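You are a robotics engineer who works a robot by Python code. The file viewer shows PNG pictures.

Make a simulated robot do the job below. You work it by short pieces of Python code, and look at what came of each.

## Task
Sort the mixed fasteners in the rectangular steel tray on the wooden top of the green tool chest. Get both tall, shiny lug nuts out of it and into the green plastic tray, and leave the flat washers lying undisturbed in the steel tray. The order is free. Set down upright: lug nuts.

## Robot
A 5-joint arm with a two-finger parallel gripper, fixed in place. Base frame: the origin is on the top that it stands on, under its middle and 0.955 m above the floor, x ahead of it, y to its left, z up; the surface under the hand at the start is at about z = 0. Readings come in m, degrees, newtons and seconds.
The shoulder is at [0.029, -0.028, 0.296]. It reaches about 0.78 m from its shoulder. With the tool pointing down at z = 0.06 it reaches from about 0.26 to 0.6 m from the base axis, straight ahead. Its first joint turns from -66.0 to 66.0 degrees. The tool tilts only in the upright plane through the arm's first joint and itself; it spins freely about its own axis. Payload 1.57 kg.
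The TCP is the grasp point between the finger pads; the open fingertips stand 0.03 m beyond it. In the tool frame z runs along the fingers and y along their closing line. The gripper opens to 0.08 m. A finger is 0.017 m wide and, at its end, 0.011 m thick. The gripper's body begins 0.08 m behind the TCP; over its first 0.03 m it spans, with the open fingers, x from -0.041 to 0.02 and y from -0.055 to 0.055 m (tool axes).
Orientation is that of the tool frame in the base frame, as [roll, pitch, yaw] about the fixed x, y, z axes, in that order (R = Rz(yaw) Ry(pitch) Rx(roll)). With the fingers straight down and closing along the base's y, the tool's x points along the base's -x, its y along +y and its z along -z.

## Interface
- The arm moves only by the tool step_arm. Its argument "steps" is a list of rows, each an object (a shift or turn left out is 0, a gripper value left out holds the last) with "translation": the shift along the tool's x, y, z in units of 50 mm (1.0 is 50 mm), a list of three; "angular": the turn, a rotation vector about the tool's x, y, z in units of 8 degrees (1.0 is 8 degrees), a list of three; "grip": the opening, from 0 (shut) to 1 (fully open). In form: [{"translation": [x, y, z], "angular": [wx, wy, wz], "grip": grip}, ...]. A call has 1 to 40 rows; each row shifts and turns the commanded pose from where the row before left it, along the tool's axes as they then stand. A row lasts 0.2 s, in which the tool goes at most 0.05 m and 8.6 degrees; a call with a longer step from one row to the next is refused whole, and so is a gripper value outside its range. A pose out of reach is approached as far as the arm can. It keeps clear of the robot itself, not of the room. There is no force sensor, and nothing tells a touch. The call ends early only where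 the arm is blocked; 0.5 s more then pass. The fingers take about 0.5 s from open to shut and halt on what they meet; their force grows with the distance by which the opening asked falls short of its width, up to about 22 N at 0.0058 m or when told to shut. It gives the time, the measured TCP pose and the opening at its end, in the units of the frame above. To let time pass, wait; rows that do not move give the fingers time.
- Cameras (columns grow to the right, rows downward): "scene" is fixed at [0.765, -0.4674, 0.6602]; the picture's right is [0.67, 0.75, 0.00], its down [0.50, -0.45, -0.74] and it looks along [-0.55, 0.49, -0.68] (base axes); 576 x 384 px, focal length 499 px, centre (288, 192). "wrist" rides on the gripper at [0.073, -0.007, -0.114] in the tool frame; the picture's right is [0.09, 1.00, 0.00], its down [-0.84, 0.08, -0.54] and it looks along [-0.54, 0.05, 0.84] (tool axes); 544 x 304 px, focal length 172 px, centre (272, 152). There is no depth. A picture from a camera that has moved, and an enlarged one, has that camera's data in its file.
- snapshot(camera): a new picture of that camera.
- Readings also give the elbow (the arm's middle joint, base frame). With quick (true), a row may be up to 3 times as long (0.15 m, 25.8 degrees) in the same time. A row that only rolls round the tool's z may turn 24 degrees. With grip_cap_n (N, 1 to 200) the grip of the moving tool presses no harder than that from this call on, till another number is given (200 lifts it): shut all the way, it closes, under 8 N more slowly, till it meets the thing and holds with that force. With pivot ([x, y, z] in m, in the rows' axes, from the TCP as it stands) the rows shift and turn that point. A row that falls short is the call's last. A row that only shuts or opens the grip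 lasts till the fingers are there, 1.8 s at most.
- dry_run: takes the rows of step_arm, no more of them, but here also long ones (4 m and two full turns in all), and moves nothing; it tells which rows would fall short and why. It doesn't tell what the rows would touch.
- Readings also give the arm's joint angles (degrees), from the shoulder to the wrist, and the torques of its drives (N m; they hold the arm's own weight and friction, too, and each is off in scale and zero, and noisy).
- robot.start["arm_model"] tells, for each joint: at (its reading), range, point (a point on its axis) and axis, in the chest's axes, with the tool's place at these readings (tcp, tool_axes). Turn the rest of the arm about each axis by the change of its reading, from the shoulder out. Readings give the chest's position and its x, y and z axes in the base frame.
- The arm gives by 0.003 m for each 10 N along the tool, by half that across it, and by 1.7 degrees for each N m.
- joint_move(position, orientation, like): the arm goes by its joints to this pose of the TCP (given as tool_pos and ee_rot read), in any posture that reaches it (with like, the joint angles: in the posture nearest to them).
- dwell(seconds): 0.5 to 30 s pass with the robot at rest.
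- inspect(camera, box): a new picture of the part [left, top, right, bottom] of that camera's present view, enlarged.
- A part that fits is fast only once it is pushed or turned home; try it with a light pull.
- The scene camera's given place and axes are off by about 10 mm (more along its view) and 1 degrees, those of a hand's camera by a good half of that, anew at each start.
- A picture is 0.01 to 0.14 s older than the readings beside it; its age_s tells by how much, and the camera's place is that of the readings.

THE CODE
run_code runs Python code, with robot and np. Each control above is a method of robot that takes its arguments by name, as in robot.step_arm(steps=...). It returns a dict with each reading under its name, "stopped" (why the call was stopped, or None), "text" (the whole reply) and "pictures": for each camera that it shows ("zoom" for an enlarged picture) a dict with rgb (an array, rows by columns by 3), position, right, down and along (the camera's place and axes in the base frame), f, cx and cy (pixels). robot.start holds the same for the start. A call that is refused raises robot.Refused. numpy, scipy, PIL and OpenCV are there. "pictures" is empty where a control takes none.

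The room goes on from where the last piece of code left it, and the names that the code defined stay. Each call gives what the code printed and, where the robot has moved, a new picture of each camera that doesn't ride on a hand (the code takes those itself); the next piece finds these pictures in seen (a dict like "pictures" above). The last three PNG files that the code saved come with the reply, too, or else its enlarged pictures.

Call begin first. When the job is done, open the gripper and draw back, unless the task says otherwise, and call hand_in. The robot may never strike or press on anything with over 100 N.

Request:
begin()

```text
The code runs in /workdir/runs/start0.
time_s: 0.0
tool_pos: [0.2345, -0.2283, 0.3105]
ee_rot: [180.0, 0.1, -180.0]
opening: 0.0802
joint angles: [44.0, -8.7, 0.0, 108.3, 0.0, 80.4, -44.0]
joint torques: [0.41, -3.33, -0.48, -3.61, 0.03, 0.02, 0.04]
elbow: [0.0204, -0.0189, 0.5538]
chest position: [-0.0003, 0.0, 0.2967]
chest axes: [[1.0, 0.0, 0.0], [0.0, 1.0, 0.0], [0.0, 0.0, 1.0]]
at 0 s; pictures: scene
```

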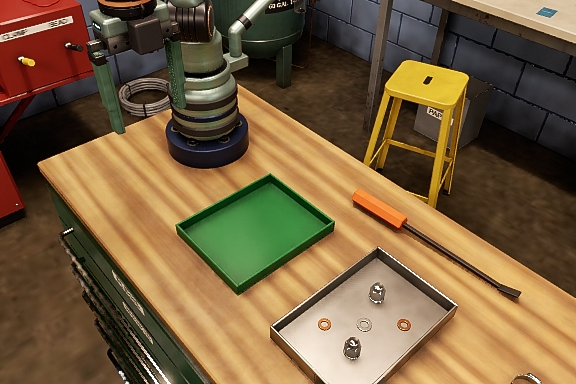

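```python
import numpy as np, json
from PIL import Image
s=robot.start
for k,v in s.items():
    if k!='pictures': print(k, v)
for k,v in s['pictures'].items():
    print(k,{a:b for a,b in v.items() if a!='rgb'})
r=robot.inspect(camera='scene',box=[260,235,470,384])
Image.fromarray(r['pictures']['zoom']['rgb']).save('z1.png')
print({a:b for a,b in r['pictures']['zoom'].items() if a!='rgb'})
r=robot.snapshot(camera='wrist')
Image.fromarray(r['pictures']['wrist']['rgb']).save('w.png')
print({a:b for a,b in r['pictures']['wrist'].items() if a!='rgb'})
print(r['text'])
```

```text
stopped None
text time_s: 0.0
tool_pos: [0.2345, -0.2283, 0.3105]
ee_rot: [180.0, 0.1, -180.0]
opening: 0.0802
joint angles: [44.0, -8.7, 0.0, 108.3, 0.0, 80.4, -44.0]
joint torques: [0.41, -3.33, -0.48, -3.61, 0.03, 0.02, 0.04]
elbow: [0.0204, -0.0189, 0.5538]
chest position: [-0.0003, 0.0, 0.2967]
chest axes: [[1.0, 0.0, 0.0], [0.0, 1.0, 0.0], [0.0, 0.0, 1.0]]
time_s 0.0
tool_pos [0.2345, -0.2283, 0.3105]
ee_rot [180.0, 0.1, -180.0]
opening 0.0802
joint angles [44.0, -8.7, 0.0, 108.3, 0.0, 80.4, -44.0]
joint torques [0.41, -3.33, -0.48, -3.61, 0.03, 0.02, 0.04]
elbow [0.0204, -0.0189, 0.5538]
chest position [-0.0003, 0.0, 0.2967]
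chest axes [[1.0, 0.0, 0.0], [0.0, 1.0, 0.0], [0.0, 0.0, 1.0]]
arm_model {'at': [44.04, -8.67, 0.0, 108.3, -0.01, 80.36, -44.04], 'range': [[-64.0, 64.0], [-84.0, 118.0], [0.0, 0.0], [2.0, 147.0], [0.0, 0.0], [-107.0, 124.0], [-172.0, 172.0]], 'point': [[0.0, 0.0, -0.106], [0.0288, -0.0278, 0.0], [0.0204, -0.0197, 0.0764], [0.0178, -0.0172, 0.2583], [0.0892, -0.0863, 0.2656], [0.235, -0.2272, 0.2312], [0.235, -0.2272, 0.1712]], 'axis': [[0.0, 0.0, -1.0], [0.6952, 0.7189, 0.0], [0.0, 0.0, 0.0], [0.6952, 0.7189, 0.0], [0.0, 0.0, 0.0], [0.6952, 0.7189, 0.0], [0.0001, -0.0001, -1.0]], 'slides': [False, False, False, False, False, False, False], 'tcp': [0.235, -0.2272, 0.0162], 'tool_axes': [[-1.0, -0.0001, -0.0001], [-0.0001, 1.0, -0.0001], [0.0001, -0.0001, -1.0]]}
scene {'position': array([ 0.765 , -0.4674,  0.6602]), 'right': array([0.6665, 0.7455, 0.    ]), 'down': array([ 0.5038, -0.4505, -0.7371]), 'along': array([-0.5495,  0.4913, -0.6758]), 'f': 498.6, 'cx': 288.0, 'cy': 192.0, 'age_s': 0.108}
wrist {'position': array([ 0.1611, -0.2339,  0.4254]), 'right': array([-9.170e-02,  9.957e-01, -4.000e-04]), 'down': array([0.8367, 0.0773, 0.5423]), 'along': array([ 0.54  ,  0.0494, -0.8401]), 'f': 171.8, 'cx': 272.0, 'cy': 152.0, 'age_s': 0.126}
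{'position': array([ 0.765 , -0.4674,  0.6602]), 'right': array([0.6665, 0.7455, 0.    ]), 'down': array([ 0.5038, -0.4505, -0.7371]), 'along': array([-0.5495,  0.4913, -0.6758]), 'f': 1284.9, 'cx': 89.6, 'cy': -110.8, 'age_s': 0.108}
{'position': array([ 0.1611, -0.2339,  0.4254]), 'right': array([-9.170e-02,  9.957e-01, -4.000e-04]), 'down': array([0.8367, 0.0773, 0.5423]), 'along': array([ 0.54  ,  0.0494, -0.8401]), 'f': 171.8, 'cx': 272.0, 'cy': 152.0, 'age_s': 0.126}
taken
at 0 s; pictures: z1.png, w.png
```

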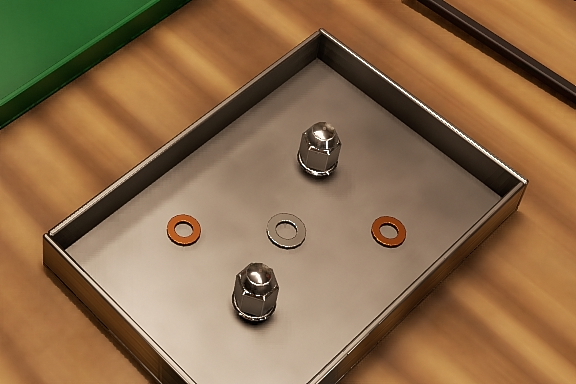

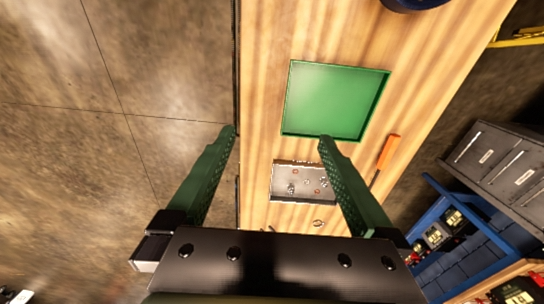

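```python
from scipy.spatial.transform import Rotation as Rot
def ray(p,u,v):
    d=p['along']+p['right']*(u-p['cx'])/p['f']+p['down']*(v-p['cy'])/p['f']
    return p['position'],d/np.linalg.norm(d)
def bp(p,u,v,z=0):
    o,d=ray(p,u,v); return o+d*(z-o[2])/d[2]
def proj(p,X):
    d=np.array(X)-p['position']; z=d@p['along']
    return np.array([p['cx']+p['f']*(d@p['right'])/z,p['cy']+p['f']*(d@p['down'])/z])
def save(p,n,sc=1):
    im=Image.fromarray(p['rgb'])
    if sc!=1: im=im.resize((int(im.width*sc),int(im.height*sc)),Image.BICUBIC)
    im.save(n)
sc=robot.start['pictures']['scene']
np.set_printoptions(precision=4,suppress=True)
for n,(u,v,z) in dict(nutA=(376.5,298,0.003),nutB=(352.5,354,0.003),w1=(324.5,324.5,.003),w2=(364.5,325,.003),w3=(404,325,.003),
   g1=(271,175,.02),g2=(334,223,.02),g3=(238,288,.02),g4=(177,227,.02),s1=(378,247,.025),s2=(458,305,.025),s3=(271,326,.025)).items():
    print(n,bp(sc,u,v,z))
r=robot.inspect(camera='scene',box=[335,270,425,330]);zA=r['pictures']['zoom'];save(zA,'z1.png',1.5)
r=robot.inspect(camera='scene',box=[310,315,400,375]);zB=r['pictures']['zoom'];save(zB,'z2.png',1.5)
r=robot.inspect(camera='scene',box=[160,165,350,300]);zG=r['pictures']['zoom'];save(zG,'z3.png',1.5)
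for z in (zA,zB,zG):print({a:b for a,b in z.items() if a!='rgb'},z['rgb'].shape)
```

```text
nutA [ 0.5092 -0.0507  0.003 ]
nutB [ 0.5499 -0.1505  0.003 ]
w1 [ 0.4884 -0.1461  0.003 ]
w2 [ 0.5293 -0.1017  0.003 ]
w3 [ 0.5691 -0.0572  0.003 ]
g1 [0.1851 0.0061 0.02  ]
g2 [0.3598 0.0046 0.02  ]
g3 [ 0.3584 -0.2092  0.02  ]
g4 [ 0.182  -0.2089  0.02  ]
s1 [0.4515 0.016  0.025 ]
s2 [0.6082 0.0175 0.025 ]
s3 [ 0.4475 -0.2168  0.025 ]
{'position': array([ 0.765 , -0.4674,  0.6602]), 'right': array([0.6665, 0.7455, 0.    ]), 'down': array([ 0.5038, -0.4505, -0.7371]), 'along': array([-0.5495,  0.4913, -0.6758]), 'f': 3190.8, 'cx': -300.8, 'cy': -499.2, 'age_s': 0.108} (384, 576, 3)
{'position': array([ 0.765 , -0.4674,  0.6602]), 'right': array([0.6665, 0.7455, 0.    ]), 'down': array([ 0.5038, -0.4505, -0.7371]), 'along': array([-0.5495,  0.4913, -0.6758]), 'f': 3190.8, 'cx': -140.8, 'cy': -787.2, 'age_s': 0.108} (384, 576, 3)
{'position': array([ 0.765 , -0.4674,  0.6602]), 'right': array([0.6665, 0.7455, 0.    ]), 'down': array([ 0.5038, -0.4505, -0.7371]), 'along': array([-0.5495,  0.4913, -0.6758]), 'f': 1418.1, 'cx': 381.9, 'cy': 76.8, 'age_s': 0.108} (384, 576, 3)
at 0 s; pictures: z1.png, z2.png, z3.png
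```

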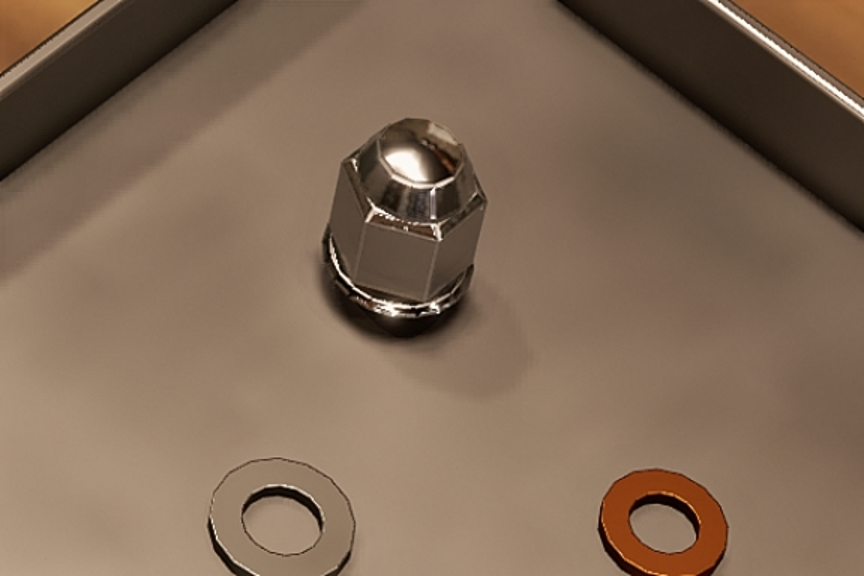

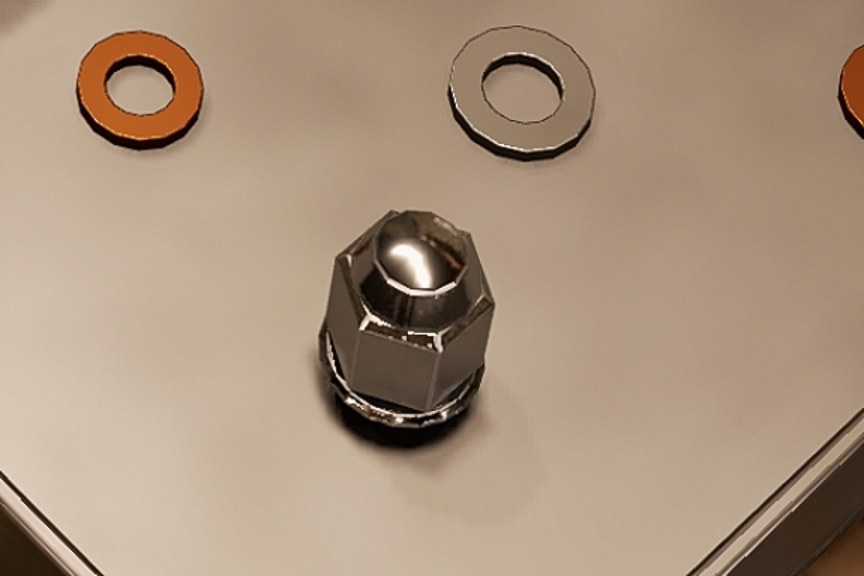

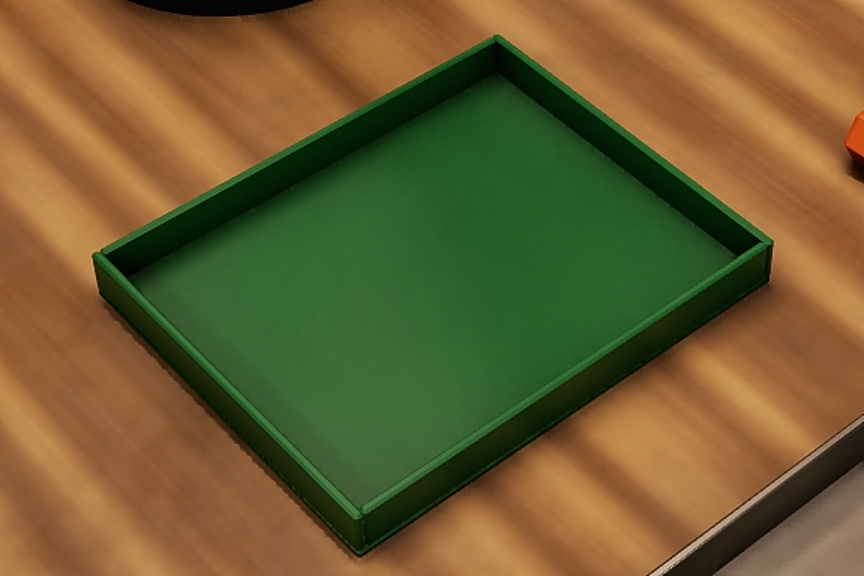

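```python
cur={'tool_pos':robot.start['tool_pos'],'ee_rot':robot.start['ee_rot']}
def Rm(e): return Rot.from_euler('xyz',e,degrees=True).as_matrix()
def Rdown(yaw): # yaw 0: closing along base y
    return Rot.from_euler('z',yaw,degrees=True).as_matrix()@np.diag([-1.,1,-1])
def rows_to(p0,R0,p1,R1,step=0.03,astep=7,grip=None):
    p0=np.array(p0,float);p1=np.array(p1,float)
    rv=Rot.from_matrix(R0.T@R1).as_rotvec()
    n=max(1,int(np.ceil(np.linalg.norm(p1-p0)/step)),int(np.ceil(np.degrees(np.linalg.norm(rv))/astep)))
    rows=[];R=R0.copy()
    for i in range(n):
        row={'translation':(R.T@(p1-p0)/n/0.05).tolist(),'angular':(np.degrees(rv)/n/8).tolist()}
        if grip is not None: row['grip']=grip
        rows.append(row); R=R@Rot.from_rotvec(rv/n).as_matrix()
    return rows
def show(r):
    print('t',r['time_s'],'pos',r['tool_pos'],'rot',r['ee_rot'],'open',r['opening'],'stop',r['stopped'],'\n  q',r['joint angles'],'tq',r['joint torques'])
def step(rows,**k):
    global cur
    r=robot.step_arm(steps=rows,**k);cur=r;show(r);return r
def goto(p,yaw=0,st=0.03,grip=None,R=None,**k):
    R1=Rdown(yaw) if R is None else R
    rows=rows_to(cur['tool_pos'],Rm(cur['ee_rot']),p,R1,st,grip=grip)
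    return step(rows,**k)
r=goto([0.40,-0.12,0.20],0)
print(r['text'])
w1=robot.snapshot(camera='wrist')['pictures']['wrist'];save(w1,'w.png',2)
```

```text
t 2.1 pos [0.4022, -0.12, 0.2022] rot [180.0, 0.0, -180.0] open 0.0802 stop None 
  q [16.6, 17.6, 0.0, 99.6, 0.0, 62.8, -16.6] tq [0.4, -6.01, -0.46, -3.09, 0.01, -0.07, 0.01]
time_s: 2.1
tool_pos: [0.4022, -0.12, 0.2022]
ee_rot: [180.0, 0.0, -180.0]
opening: 0.0802
joint angles: [16.6, 17.6, 0.0, 99.6, 0.0, 62.8, -16.6]
joint torques: [0.4, -6.01, -0.46, -3.09, 0.01, -0.07, 0.01]
elbow: [0.1357, -0.0397, 0.5346]
joints allow a turn about the tool's z of: [180.0, -150.0]
chest position: [-0.0003, 0.0, 0.2967]
chest axes: [[1.0, 0.0, 0.0], [0.0, 1.0, 0.0], [0.0, 0.0, 1.0]]
at 2 s; pictures: scene, w.png
```

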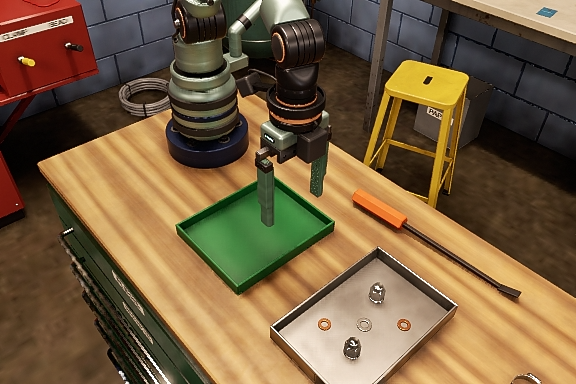

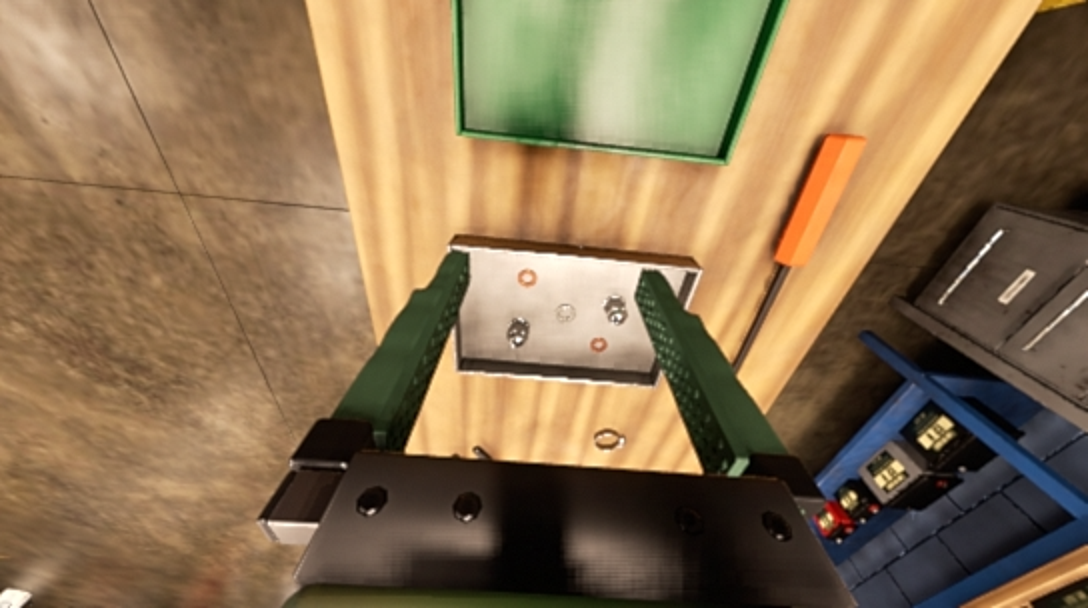

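```python
views=[]
def wz(name,pts=None,half=None,box=None,sc_=1.5):
    full=robot.snapshot(camera='wrist')
    p=full['pictures']['wrist']
    if box is None:
        uv=np.array([proj(p,x) for x in pts]);c=(uv.min(0)+uv.max(0))/2
        h=max((uv.max(0)-uv.min(0))[1]/2+14,((uv.max(0)-uv.min(0))[0]/2+14)*304/544,26)
        w=h*544/304
        c[0]=np.clip(c[0],w,544-w);c[1]=np.clip(c[1],h,304-h)
        box=[int(c[0]-w),int(c[1]-h),int(c[0]+w),int(c[1]+h)]
    r=robot.inspect(camera='wrist',box=box);z=r['pictures']['zoom']
    save(z,name,sc_)
    views.append(dict(full=p,zoom=z,pos=np.array(full.get('tool_pos',cur['tool_pos'])),rot=full.get('ee_rot',cur['ee_rot']),box=box))
    print(len(views)-1,box,z['rgb'].shape)
    return z
P={'A':np.array([.5092,-.0507,.02]),'B':np.array([.5499,-.1505,.02]),'w1':np.array([.4884,-.1461,.003]),'w2':np.array([.5293,-.1017,.003]),'w3':np.array([.5691,-.0572,.003])}
wz('v0.png',list(P.values()))
goto([0.50,-0.10,0.14],0)
wz('v1.png',list(P.values()))
goto([0.55,-0.10,0.10],0)
wz('v2.png',list(P.values()))
```

```text
0 [220, 119, 332, 182] (304, 544, 3)
t 3.4 pos [0.499, -0.0984, 0.1403] rot [180.0, 0.0, -180.0] open 0.0802 stop None 
  q [11.1, 42.0, 0.0, 75.1, 0.0, 63.0, -11.1] tq [0.3, -8.02, -0.5, -3.18, 0.0, -0.05, 0.05]
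1 [195, 76, 342, 158] (304, 544, 3)
t 4.5 pos [0.5489, -0.1003, 0.0988] rot [179.9, -0.1, -179.9] open 0.0802 stop None 
  q [10.4, 58.1, 0.0, 55.3, 0.0, 66.8, -10.4] tq [0.31, -9.17, -0.49, -3.32, 0.02, -0.04, 0.05]
2 [181, 39, 368, 143] (304, 544, 3)
at 5 s; pictures: scene, v0.png, v1.png, v2.png
```

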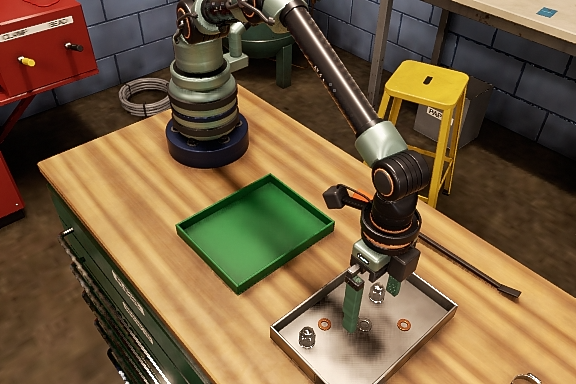

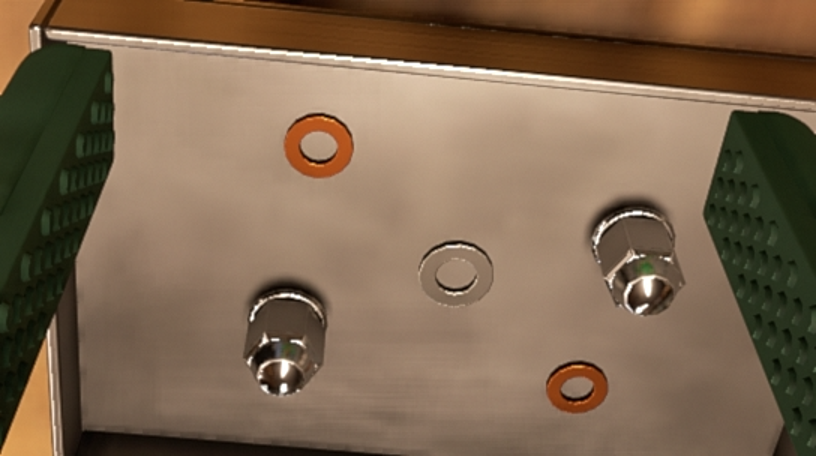

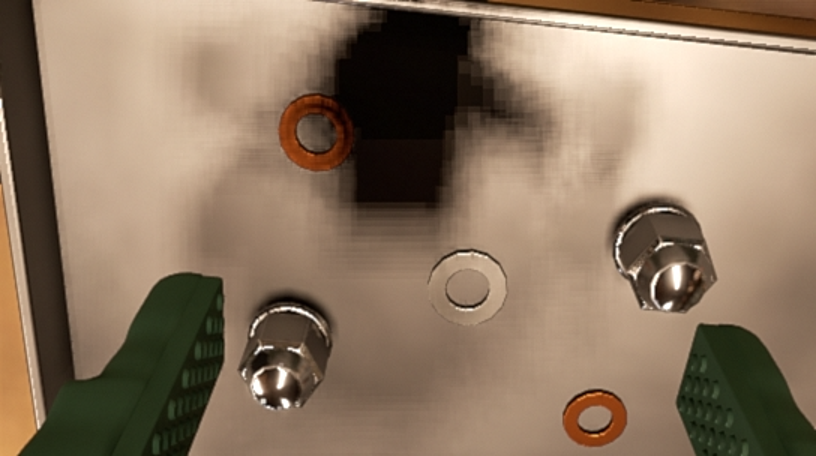

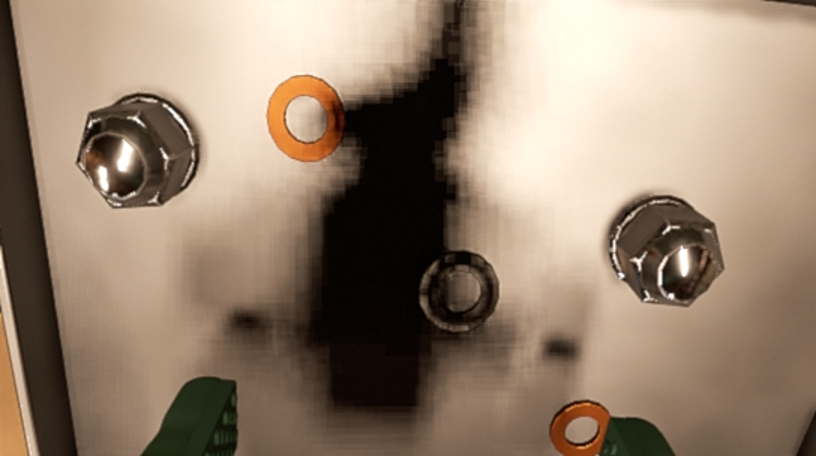

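```python
r=robot.inspect(camera='scene',box=[265,260,445,380]);s1=r['pictures']['zoom'];save(s1,'s1.png',1.5)
robot.dwell(seconds=3)
r=robot.inspect(camera='scene',box=[265,260,445,380]);s2=r['pictures']['zoom'];save(s2,'s2.png',1.5)
wz('v3.png',box=[161,25,388,152])
def tri(obs):
    A=np.zeros((3,3));b=np.zeros(3)
    for p,u,v in obs:
        o,d=ray(p,u,v);M=np.eye(3)-np.outer(d,d);A+=M;b+=M@o
    X=np.linalg.solve(A,b)
    return X,[np.round(proj(p,X)-[u,v],1) for p,u,v in obs]
Z=[v['zoom'] for v in views]
def o(i,u,v,s=1.5): return (Z[i],u/s,v/s)
print('w1',tri([o(0,319,146),o(1,316,132),o(2,306,118)]))
print('w2',tri([o(0,456,274.5),o(1,467.5,287),o(2,459,291)]))
print('w3',tri([o(0,577,387),o(1,595,418),o(2,582,429)]))
print('Atop',tri([o(0,648,297),o(1,679,290),o(2,688,277)]))
```

```text
3 [161, 25, 388, 152] (304, 544, 3)
w1 (array([ 0.4991, -0.1274,  0.004 ]), [array([ 3.2, -0.4]), array([-2.9, -0.4]), array([-0.6,  1. ])])
w2 (array([ 0.5381, -0.0834,  0.0061]), [array([ 2.7, -0.1]), array([-2.7, -0.2]), array([-0.2,  0.4])])
w3 (array([ 0.5766, -0.04  ,  0.0081]), [array([2. , 0.3]), array([-2.4, -0.6]), array([0.2, 0.4])])
Atop (array([ 0.52  , -0.0341,  0.0373]), [array([3.1, 0.7]), array([-3.1, -0.2]), array([-0.4, -0.3])])
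at 8 s; pictures: scene, s1.png, s2.png, v3.png
```

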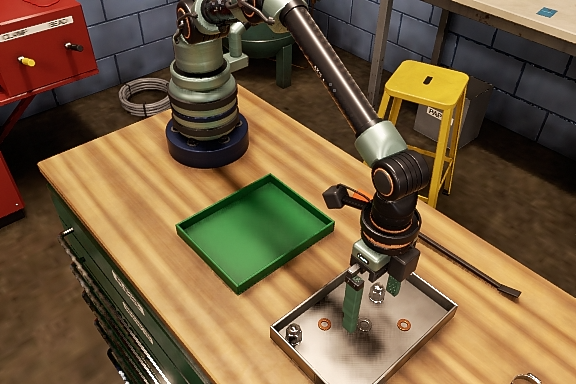

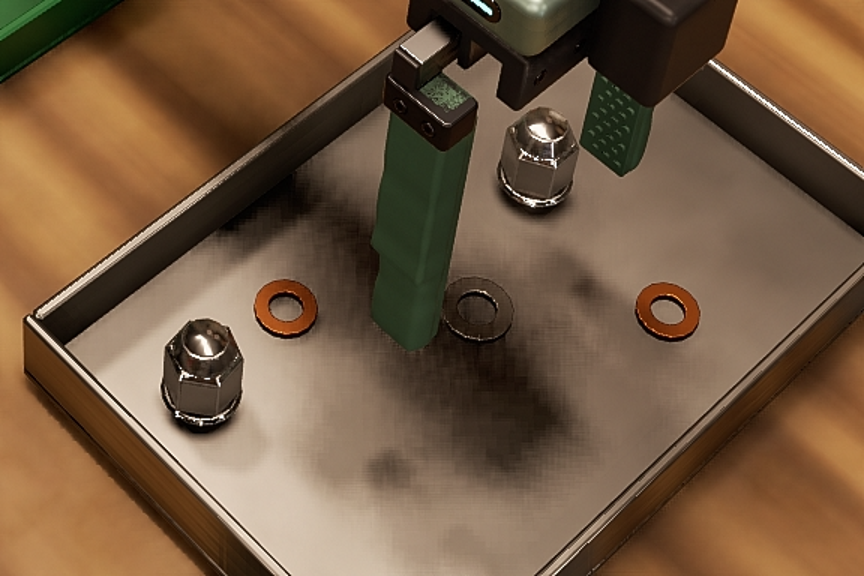

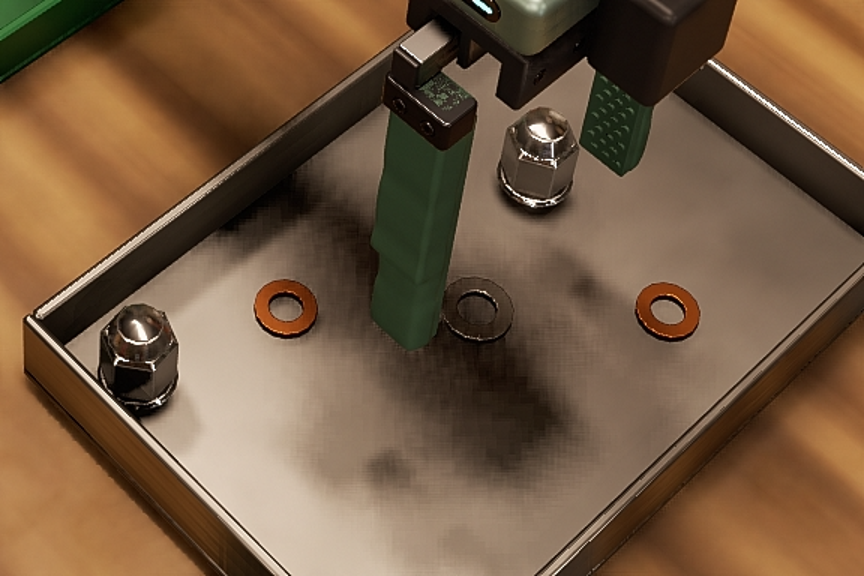

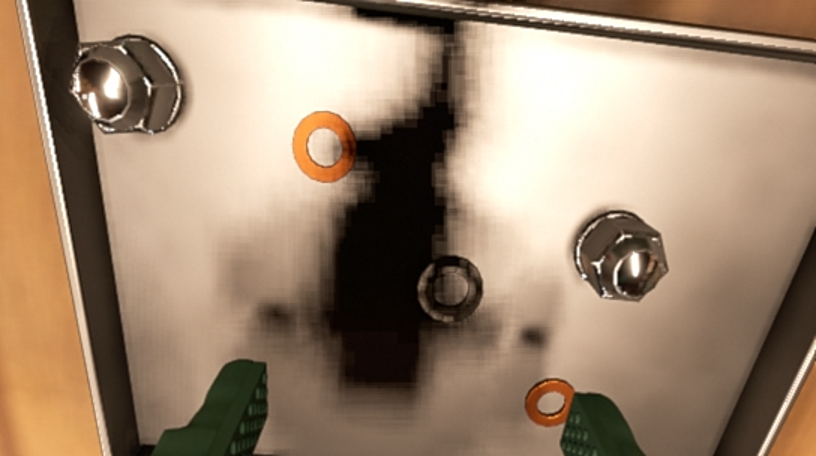

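```python
ims=[]
for i in range(4):
    r=robot.inspect(camera='scene',box=[260,300,350,360]);ims.append(r['pictures']['zoom']['rgb']);print(r.get('time_s'))
    r=robot.dwell(seconds=2)
Image.fromarray(np.vstack([np.hstack(ims[:2]),np.hstack(ims[2:])])).save('s1.png')
wz('v4.png',box=[161,25,388,152])
```

```text
None
None
None
None
4 [161, 25, 388, 152] (304, 544, 3)
at 16 s; pictures: scene, s1.png, v4.png
```

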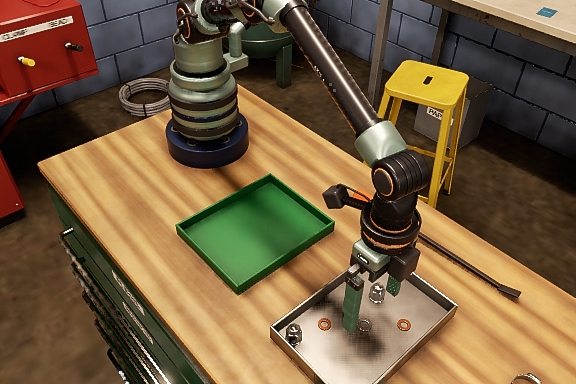

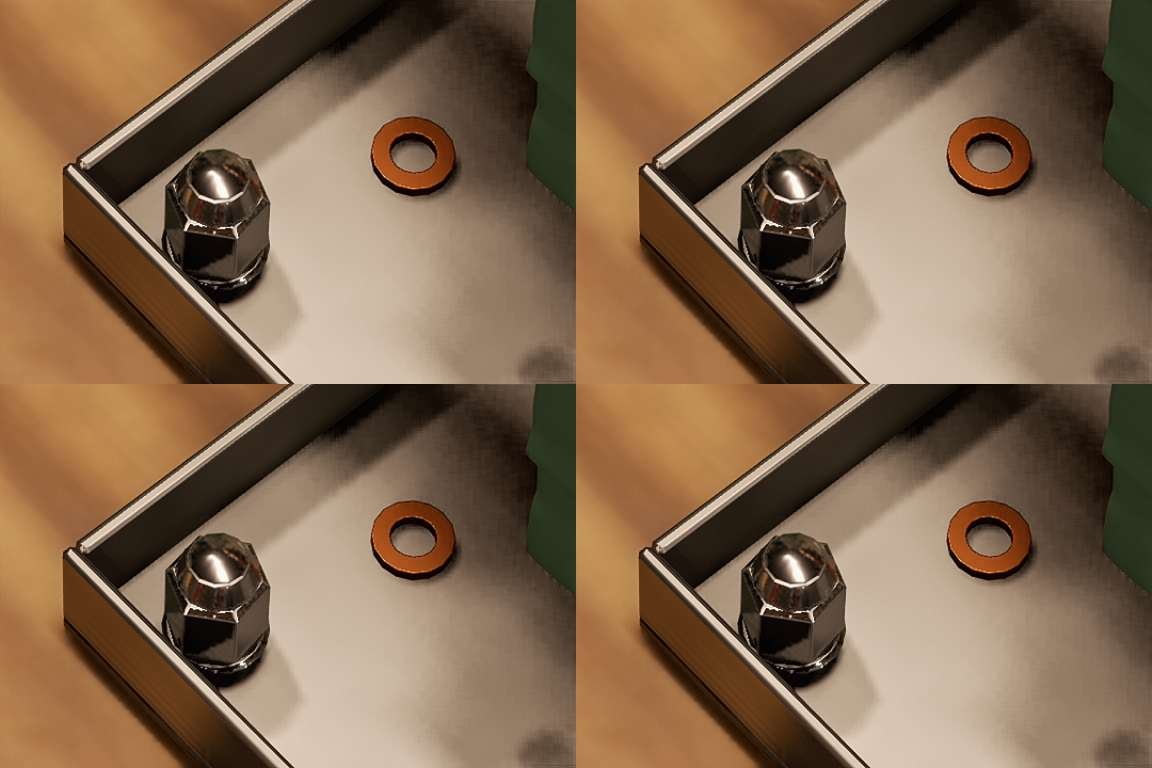

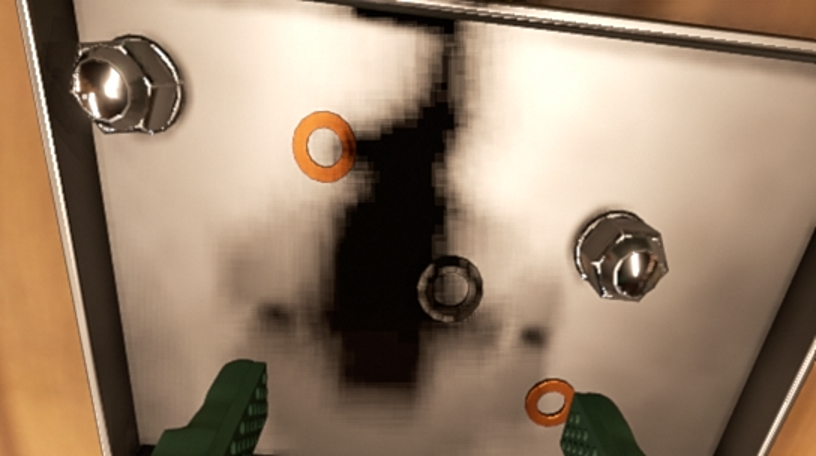

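```python
P={'A':np.array([.520,-.034,.02]),'B':np.array([.483,-.18,.02]),'w1':np.array([.499,-.127,.003]),'w2':np.array([.538,-.083,.003]),'w3':np.array([.5766,-.04,.003])}
goto([0.53,-0.12,0.12],70)
wz('v5.png',list(P.values()),sc_=2)
goto([0.53,-0.09,0.12],-70)
wz('v6.png',list(P.values()),sc_=2)
goto([0.50,-0.11,0.12],-120)
wz('v7.png',list(P.values()),sc_=2)
```

```text
t 18.1 pos [0.5297, -0.1187, 0.1197] rot [-179.7, 0.0, -110.1] open 0.0802 stop None 
  q [12.8, 51.7, 0.0, 62.4, 0.0, 65.7, -82.8] tq [0.57, -8.66, -0.48, -3.46, 0.01, 0.11, 0.0]
5 [149, 31, 406, 174] (304, 544, 3)
t 22.4 pos [0.5292, -0.0903, 0.1198] rot [-179.6, -0.2, 110.0] open 0.0802 stop None 
  q [9.8, 50.7, 0.0, 64.3, 0.0, 65.4, 60.2] tq [0.52, -8.74, -0.47, -3.19, 0.02, -0.06, -0.02]
6 [164, 46, 375, 163] (304, 544, 3)
t 24.4 pos [0.5027, -0.1117, 0.1199] rot [179.9, -0.1, 59.9] open 0.0802 stop None 
  q [12.6, 44.7, 0.0, 74.6, 0.0, 60.7, 107.5] tq [0.49, -8.16, -0.5, -3.23, 0.02, -0.02, 0.06]
7 [131, 0, 434, 169] (304, 544, 3)
at 24 s; pictures: scene, v5.png, v6.png, v7.png
```

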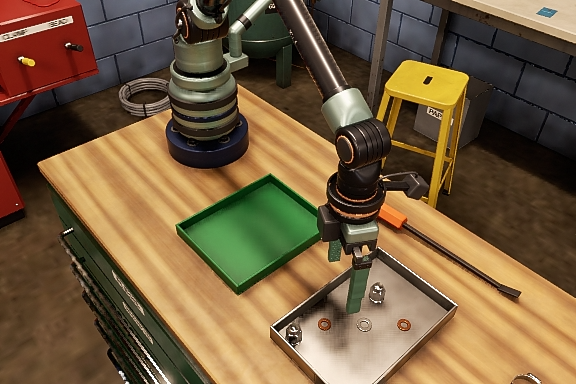

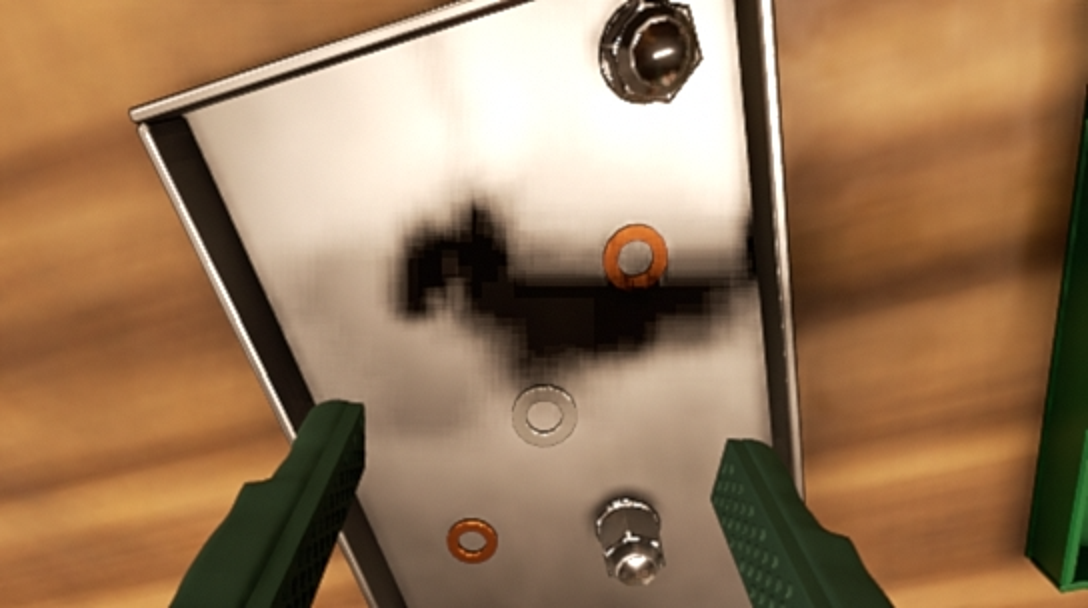

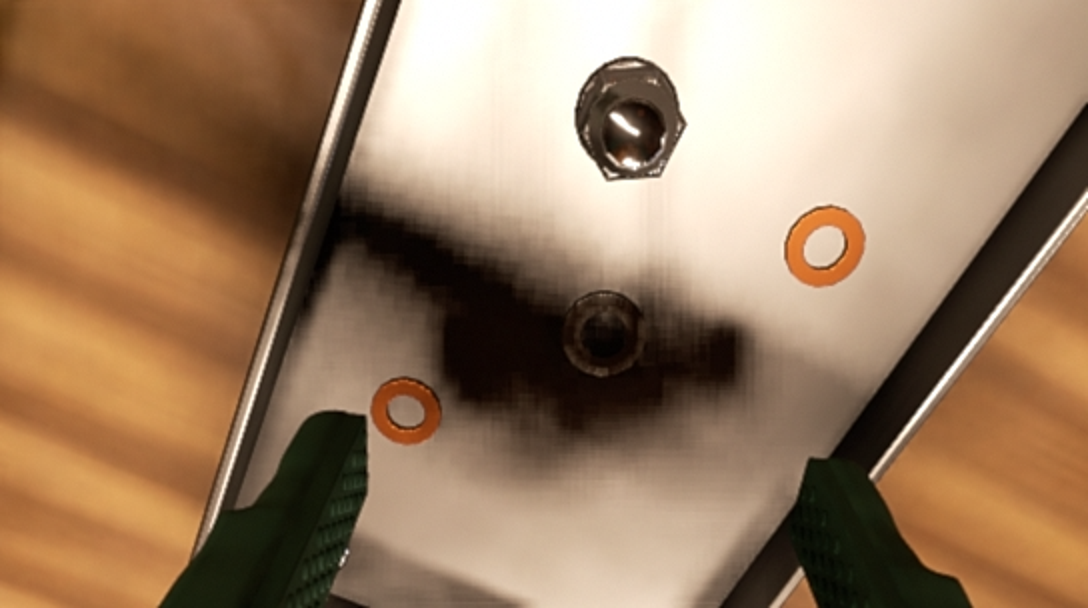

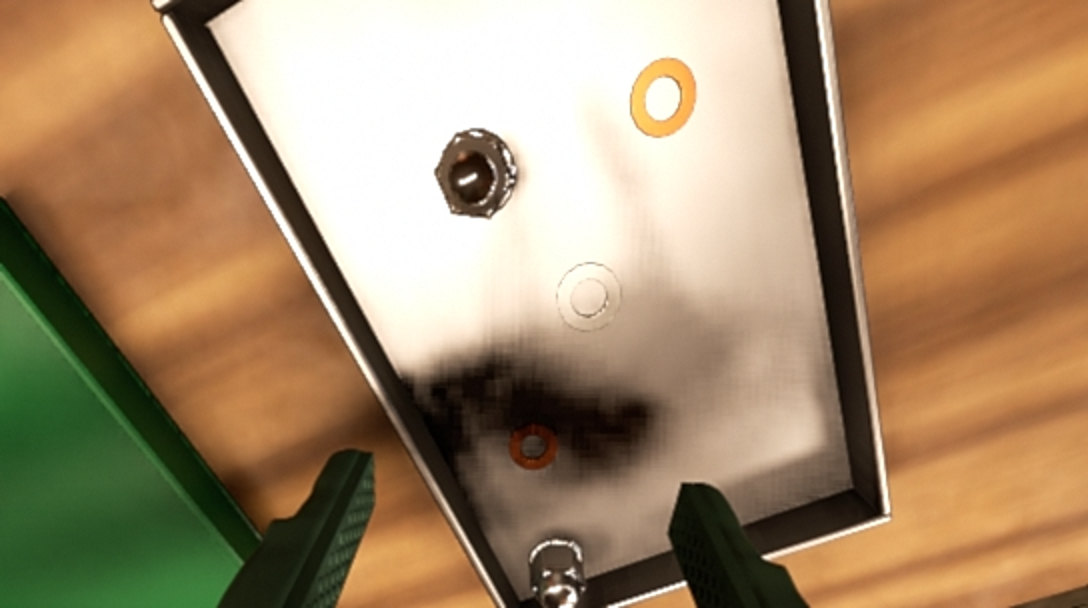

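```python
from scipy.optimize import least_squares
def corr(p,c,e=None):
    R=np.stack([p['right'],p['down'],p['along']],1)
    R=Rot.from_matrix(R).as_matrix()
    q=dict(p);q['position']=p['position']+R@c[:3]
    R2=R@Rot.from_rotvec(c[3:6]).as_matrix()
    if e is not None:
        q['position']=q['position']+e[:3];R2=Rot.from_rotvec(e[3:]).as_matrix()@R2
    q['right'],q['down'],q['along']=R2.T
    return q
obs=[] # view,name,u,v
def add(i,s,**k):
    for n,(u,v) in k.items(): obs.append((i,n,u/s,v/s))
add(0,1.5,w1=(319,146),w2=(456,274.5),w3=(577,387))
add(1,1.5,w1=(316,132),w2=(467.5,287),w3=(595,418))
add(2,1.5,w1=(306,118),w2=(459,291),w3=(582,429))
add(4,1.5,w1=(324.5,147),w2=(450,289),w3=(551,402))
add(5,2,w1=(635.5,257.5),w2=(544.5,415.5),w3=(472,541))
add(6,2,w1=(406,411),w2=(603,333.5),w3=(825,246))
add(7,2,w1=(533,447),w2=(589,297),w3=(663,97))
names=['w1','w2','w3']
def solve():
    vi=sorted(set(o[0] for o in obs))
    def unpack(x):
        return x[:6],{n:x[6+3*j:9+3*j] for j,n in enumerate(names)},{i:x[6+3*len(names)+6*j:12+3*len(names)+6*j] for j,i in enumerate(vi)}
    def res(x):
        c,pts,e=unpack(x);out=[]
        cams={i:corr(views[i]['zoom'],c,e[i]) for i in vi}
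        for i,n,u,v in obs: out+=list((proj(cams[i],pts[n])-[u,v])/0.6)
        out+=list(c[:3]/0.005)+list(c[3:]/np.radians(0.6))
        for i in vi: out+=list(e[i][:3]/0.0006)+list(e[i][3:]/np.radians(0.12))
        return np.array(out)
    x0=np.concatenate([np.zeros(6)]+[P[n] for n in names]+[np.zeros(6*len(vi))])
    s=least_squares(res,x0,x_scale=0.001)
    cov=np.linalg.inv(s.jac.T@s.jac);sd=np.sqrt(np.diag(cov))
    c,pts,e=unpack(s.x);print('cost',s.cost,'c',c[:3],np.degrees(c[3:]),'sd',sd[:3],np.degrees(sd[3:6]))
    for j,n in enumerate(names): print(n,pts[n],sd[6+3*j:9+3*j])
    for i in vi: print(i,e[i][:3],np.degrees(e[i][3:]))
    print(np.round(s.fun[:2*len(obs)]*.6,1))
    return c,pts,e
cW,pts,eW=solve()
```

```text
cost 7.334360152139225 c [-0.0069 -0.0039 -0.0025] [ 0.0806  0.0787 -0.3787] sd [0.0015 0.0029 0.0043] [0.2855 0.2997 0.4596]
w1 [ 0.4951 -0.135   0.0026] [0.0005 0.0005 0.0054]
w2 [ 0.5346 -0.0905  0.0036] [0.0005 0.0004 0.0054]
w3 [ 0.5743 -0.0459  0.0037] [0.0008 0.0007 0.0056]
0 [-0.0001  0.0003 -0.0001] [ 0.0709  0.0433 -0.0096]
1 [-0.0001 -0.0006 -0.    ] [-0.1055  0.025  -0.0432]
2 [0.0002 0.     0.    ] [ 0.0068 -0.0302 -0.015 ]
4 [0.0001 0.     0.0002] [ 0.0164 -0.0238 -0.0146]
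5 [-0.0001  0.0001  0.0001] [ 0.0203  0.0179 -0.0223]
6 [ 0.0001 -0.      0.0002] [-0.0319 -0.0067  0.0308]
7 [ 0.0001  0.0002 -0.0004] [ 0.036  -0.0051  0.0884]
[ 0.4 -0.1 -0.  -0.1 -0.3  0.2 -0.1 -0.1 -0.2  0.2  0.  -0.1  0.   0.
  0.1 -0.1 -0.1  0.2 -0.1 -0.1  0.1 -0.1 -0.   0.3  0.2  0.1  0.1  0.
 -0.3 -0.1 -0.3  0.3  0.2  0.   0.  -0.2  0.9 -0.3  0.   0.1 -0.7 -0. ]
at 24 s; pictures: none, as the robot has not moved
```

```python
goto([0.516,-0.042,0.10],0)
z=wz('f1.png',box=[212,110,338,180],sc_=2)
def tool2base(p,r=None):
    r=r or cur
    return np.array(r['tool_pos'])+Rm(r['ee_rot'])@np.array(p)
def fing(z,op):
    cz=corr(z,cW)
    for sy in(-1,1):
        for sx in (1,-1):
            print(sy,sx,proj(cz,tool2base([sx*.0085,sy*op/2,.03]))*2)
fing(z,cur['opening'])
step([{'grip':0.45}])
z=wz('f2.png',box=[212,110,338,180],sc_=2)
fing(z,cur['opening'])
r=robot.inspect(camera='scene',box=[320,230,455,320]);s1=r['pictures']['zoom'];save(s1,'s1.png',1.5)
```

```text
t 28.4 pos [0.5148, -0.0407, 0.1004] rot [-180.0, 0.0, -179.7] open 0.0802 stop None 
  q [4.6, 47.4, 0.0, 73.9, 0.0, 58.6, -5.0] tq [0.55, -7.72, -0.5, -3.47, 0.03, 0.14, 0.08]
8 [212, 110, 338, 180] (304, 544, 3)
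-1 1 [226.8949 156.7488]
-1 -1 [227.5084 294.3933]
1 1 [964.4606 226.0752]
1 -1 [925.6619 356.6544]
t 29.3 pos [0.5149, -0.0407, 0.1004] rot [180.0, 0.0, -179.9] open 0.0353 stop None 
  q [4.6, 47.4, 0.0, 73.9, 0.0, 58.6, -4.7] tq [0.38, -7.97, -0.46, -3.26, 0.0, 0.03, 0.03]
9 [212, 110, 338, 180] (304, 544, 3)
-1 1 [430.415  176.8215]
-1 -1 [420.3542 313.1739]
1 1 [757.0211 206.5458]
1 -1 [729.405  339.8411]
at 29 s; pictures: scene, f1.png, f2.png, s1.png
```

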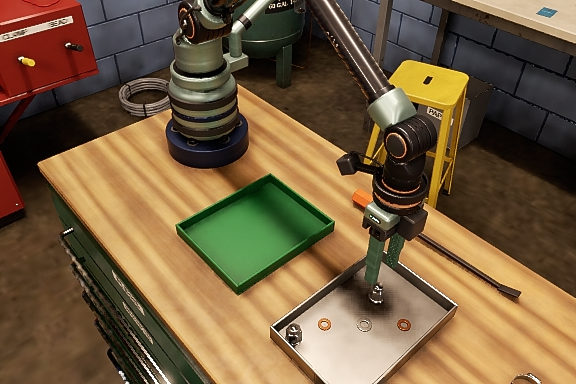

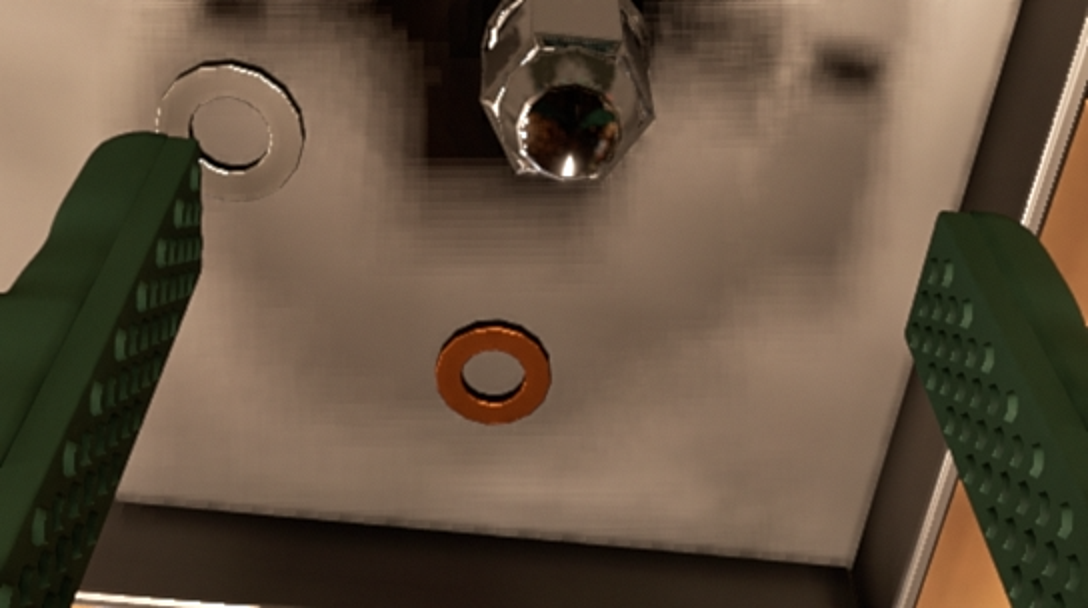

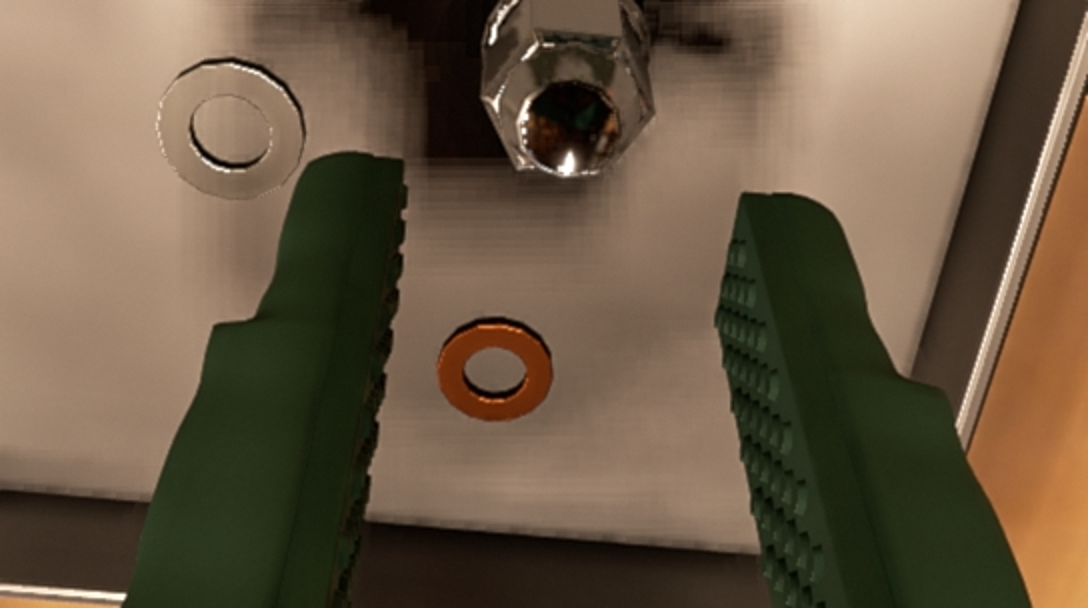

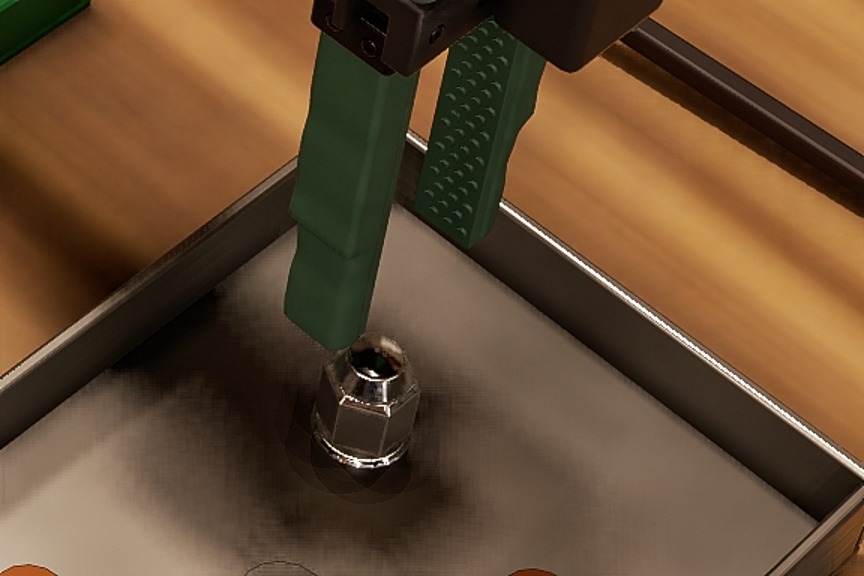

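```python
add(8,2,w2=(231,133),w3=(493.5,375))
add(9,2,w2=(231.5,130),w3=(495,371.5))
fobs=[(8,.0802,-1,1,197,139),(8,.0802,-1,-1,201,268),(8,.0802,1,1,941,211),(8,.0802,1,-1,906,335),(9,.0353,-1,1,403,159),(9,.0353,1,1,742,193),(9,.0353,1,-1,716,320)]
views[8]['pos']=np.array([0.5148,-0.0407,0.1004]);print(views[8]['rot'],views[9]['rot'],views[9]['pos'])
def solve():
    vi=sorted(set(o[0] for o in obs))
    def unpack(x):
        return x[:6],{n:x[6+3*j:9+3*j] for j,n in enumerate(names)},{i:x[6+3*len(names)+6*j:12+3*len(names)+6*j] for j,i in enumerate(vi)},x[-3:]
    def res(x):
        c,pts,e,f=unpack(x);out=[]
        cams={i:corr(views[i]['zoom'],c,e[i]) for i in vi}
        for i,n,u,v in obs: out+=list((proj(cams[i],pts[n])-[u,v])/0.6)
        for i,op,sy,sx,u,v in fobs:
            X=views[i]['pos']+Rm(views[i]['rot'])@np.array([sx*(.0085+f[0]),sy*(op/2+f[1]),.03+f[2]])
            out+=list((proj(corr(views[i]['zoom'],c),X)-[u/2,v/2])/1.2)
        out+=list(c[:3]/0.005)+list(c[3:]/np.radians(0.6))+list(f/0.001)
        for i in vi: out+=list(e[i][:3]/0.0006)+list(e[i][3:]/np.radians(0.12))
        out+=[(pts['w1'][2]-pts['w3'][2])/.0005]
        return np.array(out)
    x0=np.concatenate([np.zeros(6)]+[P[n] for n in names]+[np.zeros(6*len(vi)+3)])
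    s=least_squares(res,x0,x_scale=0.001)
    cov=np.linalg.inv(s.jac.T@s.jac);sd=np.sqrt(np.diag(cov))
    c,pts,e,f=unpack(s.x);print('cost',s.cost,'c',c[:3],np.degrees(c[3:]),'sd',sd[:3],np.degrees(sd[3:6]),'f',f)
    for j,n in enumerate(names): print(n,pts[n],sd[6+3*j:9+3*j])
    for i in vi: print(i,e[i][:3],np.degrees(e[i][3:]))
    print(np.round(s.fun[:2*len(obs)]*.6,1));print(np.round(s.fun[2*len(obs):2*len(obs)+14]*1.2,1))
    return c,pts,e
cW,pts,eW=solve()
step([{'grip':0.6}])
goto([0.56,-0.042,0.09],0)
z=wz('a1.png',[np.array([.516,-.042,.02])],sc_=2)
goto([0.53,-0.17,0.09],0)
z=wz('b1.png',[np.array([.478,-.187,.02])],sc_=2)
z=wz('b2.png',box=[160,0,360,112],sc_=2)
```

```text
[-180.0, 0.0, -179.7] [180.0, 0.0, -179.9] [ 0.5149 -0.0407  0.1004]
cost 23.072046982484938 c [-0.0023 -0.0013 -0.0057] [ 0.1352 -0.614  -0.8743] sd [0.0007 0.0009 0.0013] [0.2352 0.2098 0.1501] f [-0.0004  0.0011  0.0002]
w1 [ 0.4953 -0.1343  0.0073] [0.0004 0.0004 0.0016]
w2 [ 0.5347 -0.0897  0.0077] [0.0004 0.0004 0.0016]
w3 [ 0.5743 -0.0452  0.0074] [0.0006 0.0005 0.0016]
0 [-0.0001  0.0005 -0.0001] [0.1317 0.0106 0.0106]
1 [-0.0001 -0.0007  0.    ] [-0.1219  0.0081 -0.0568]
2 [ 0.0002 -0.0005  0.0002] [-0.0598 -0.048  -0.0309]
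4 [ 0.0001 -0.0004  0.0003] [-0.0498 -0.0408 -0.0314]
5 [ 0.0006  0.0004 -0.0001] [ 0.0354 -0.0728 -0.0816]
6 [-0.0005  0.0001  0.0002] [-0.0003  0.0791 -0.0038]
7 [-0.0004  0.0009 -0.0004] [0.1469 0.076  0.0916]
8 [-0.0001  0.0001 -0.0003] [ 0.0063  0.0356 -0.0007]
9 [ 0.0002 -0.0003  0.0001] [-0.0566 -0.0311  0.0007]
[ 0.4 -0.2  0.  -0.1 -0.2  0.3 -0.1 -0.1 -0.2  0.1  0.   0.  -0.1  0.1
 -0.  -0.2 -0.   0.3 -0.2 -0.1 -0.  -0.2  0.   0.5  0.   0.6 -0.1  0.1
 -0.3 -0.6 -0.4  0.2  0.  -0.   0.1 -0.2  0.8 -0.2 -0.2 -0.1 -0.9 -0.3
  0.2  0.1 -0.2 -0.2 -0.2  0.2  0.1 -0.1]
[ 2.2 -0.6  1.1 -0.1  1.6  1.1  1.2  1.  -1.7 -0.1 -1.  -0.3 -0.7 -0.7]
t 29.9 pos [0.5149, -0.0407, 0.1004] rot [180.0, 0.0, -179.9] open 0.0475 stop None 
  q [4.6, 47.4, 0.0, 73.9, 0.0, 58.6, -4.7] tq [0.33, -7.93, -0.51, -3.25, 0.03, 0.04, 0.03]
t 30.9 pos [0.5601, -0.0419, 0.0903] rot [180.0, 0.0, -179.9] open 0.0475 stop None 
  q [4.4, 59.9, 0.0, 53.6, 0.0, 66.6, -4.5] tq [0.14, -8.59, -0.51, -3.53, 0.01, 0.04, 0.06]
10 [230, 51, 323, 103] (304, 544, 3)
t 32.3 pos [0.5304, -0.1707, 0.0902] rot [180.0, 0.0, -179.9] open 0.0475 stop None 
  q [17.9, 58.5, 0.0, 56.3, 0.0, 65.1, -18.1] tq [0.34, -8.73, -0.49, -3.35, 0.0, 0.02, 0.05]
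11 [214, 42, 307, 94] (304, 544, 3)
12 [160, 0, 360, 112] (304, 544, 3)
at 32 s; pictures: scene, a1.png, b1.png, b2.png
```

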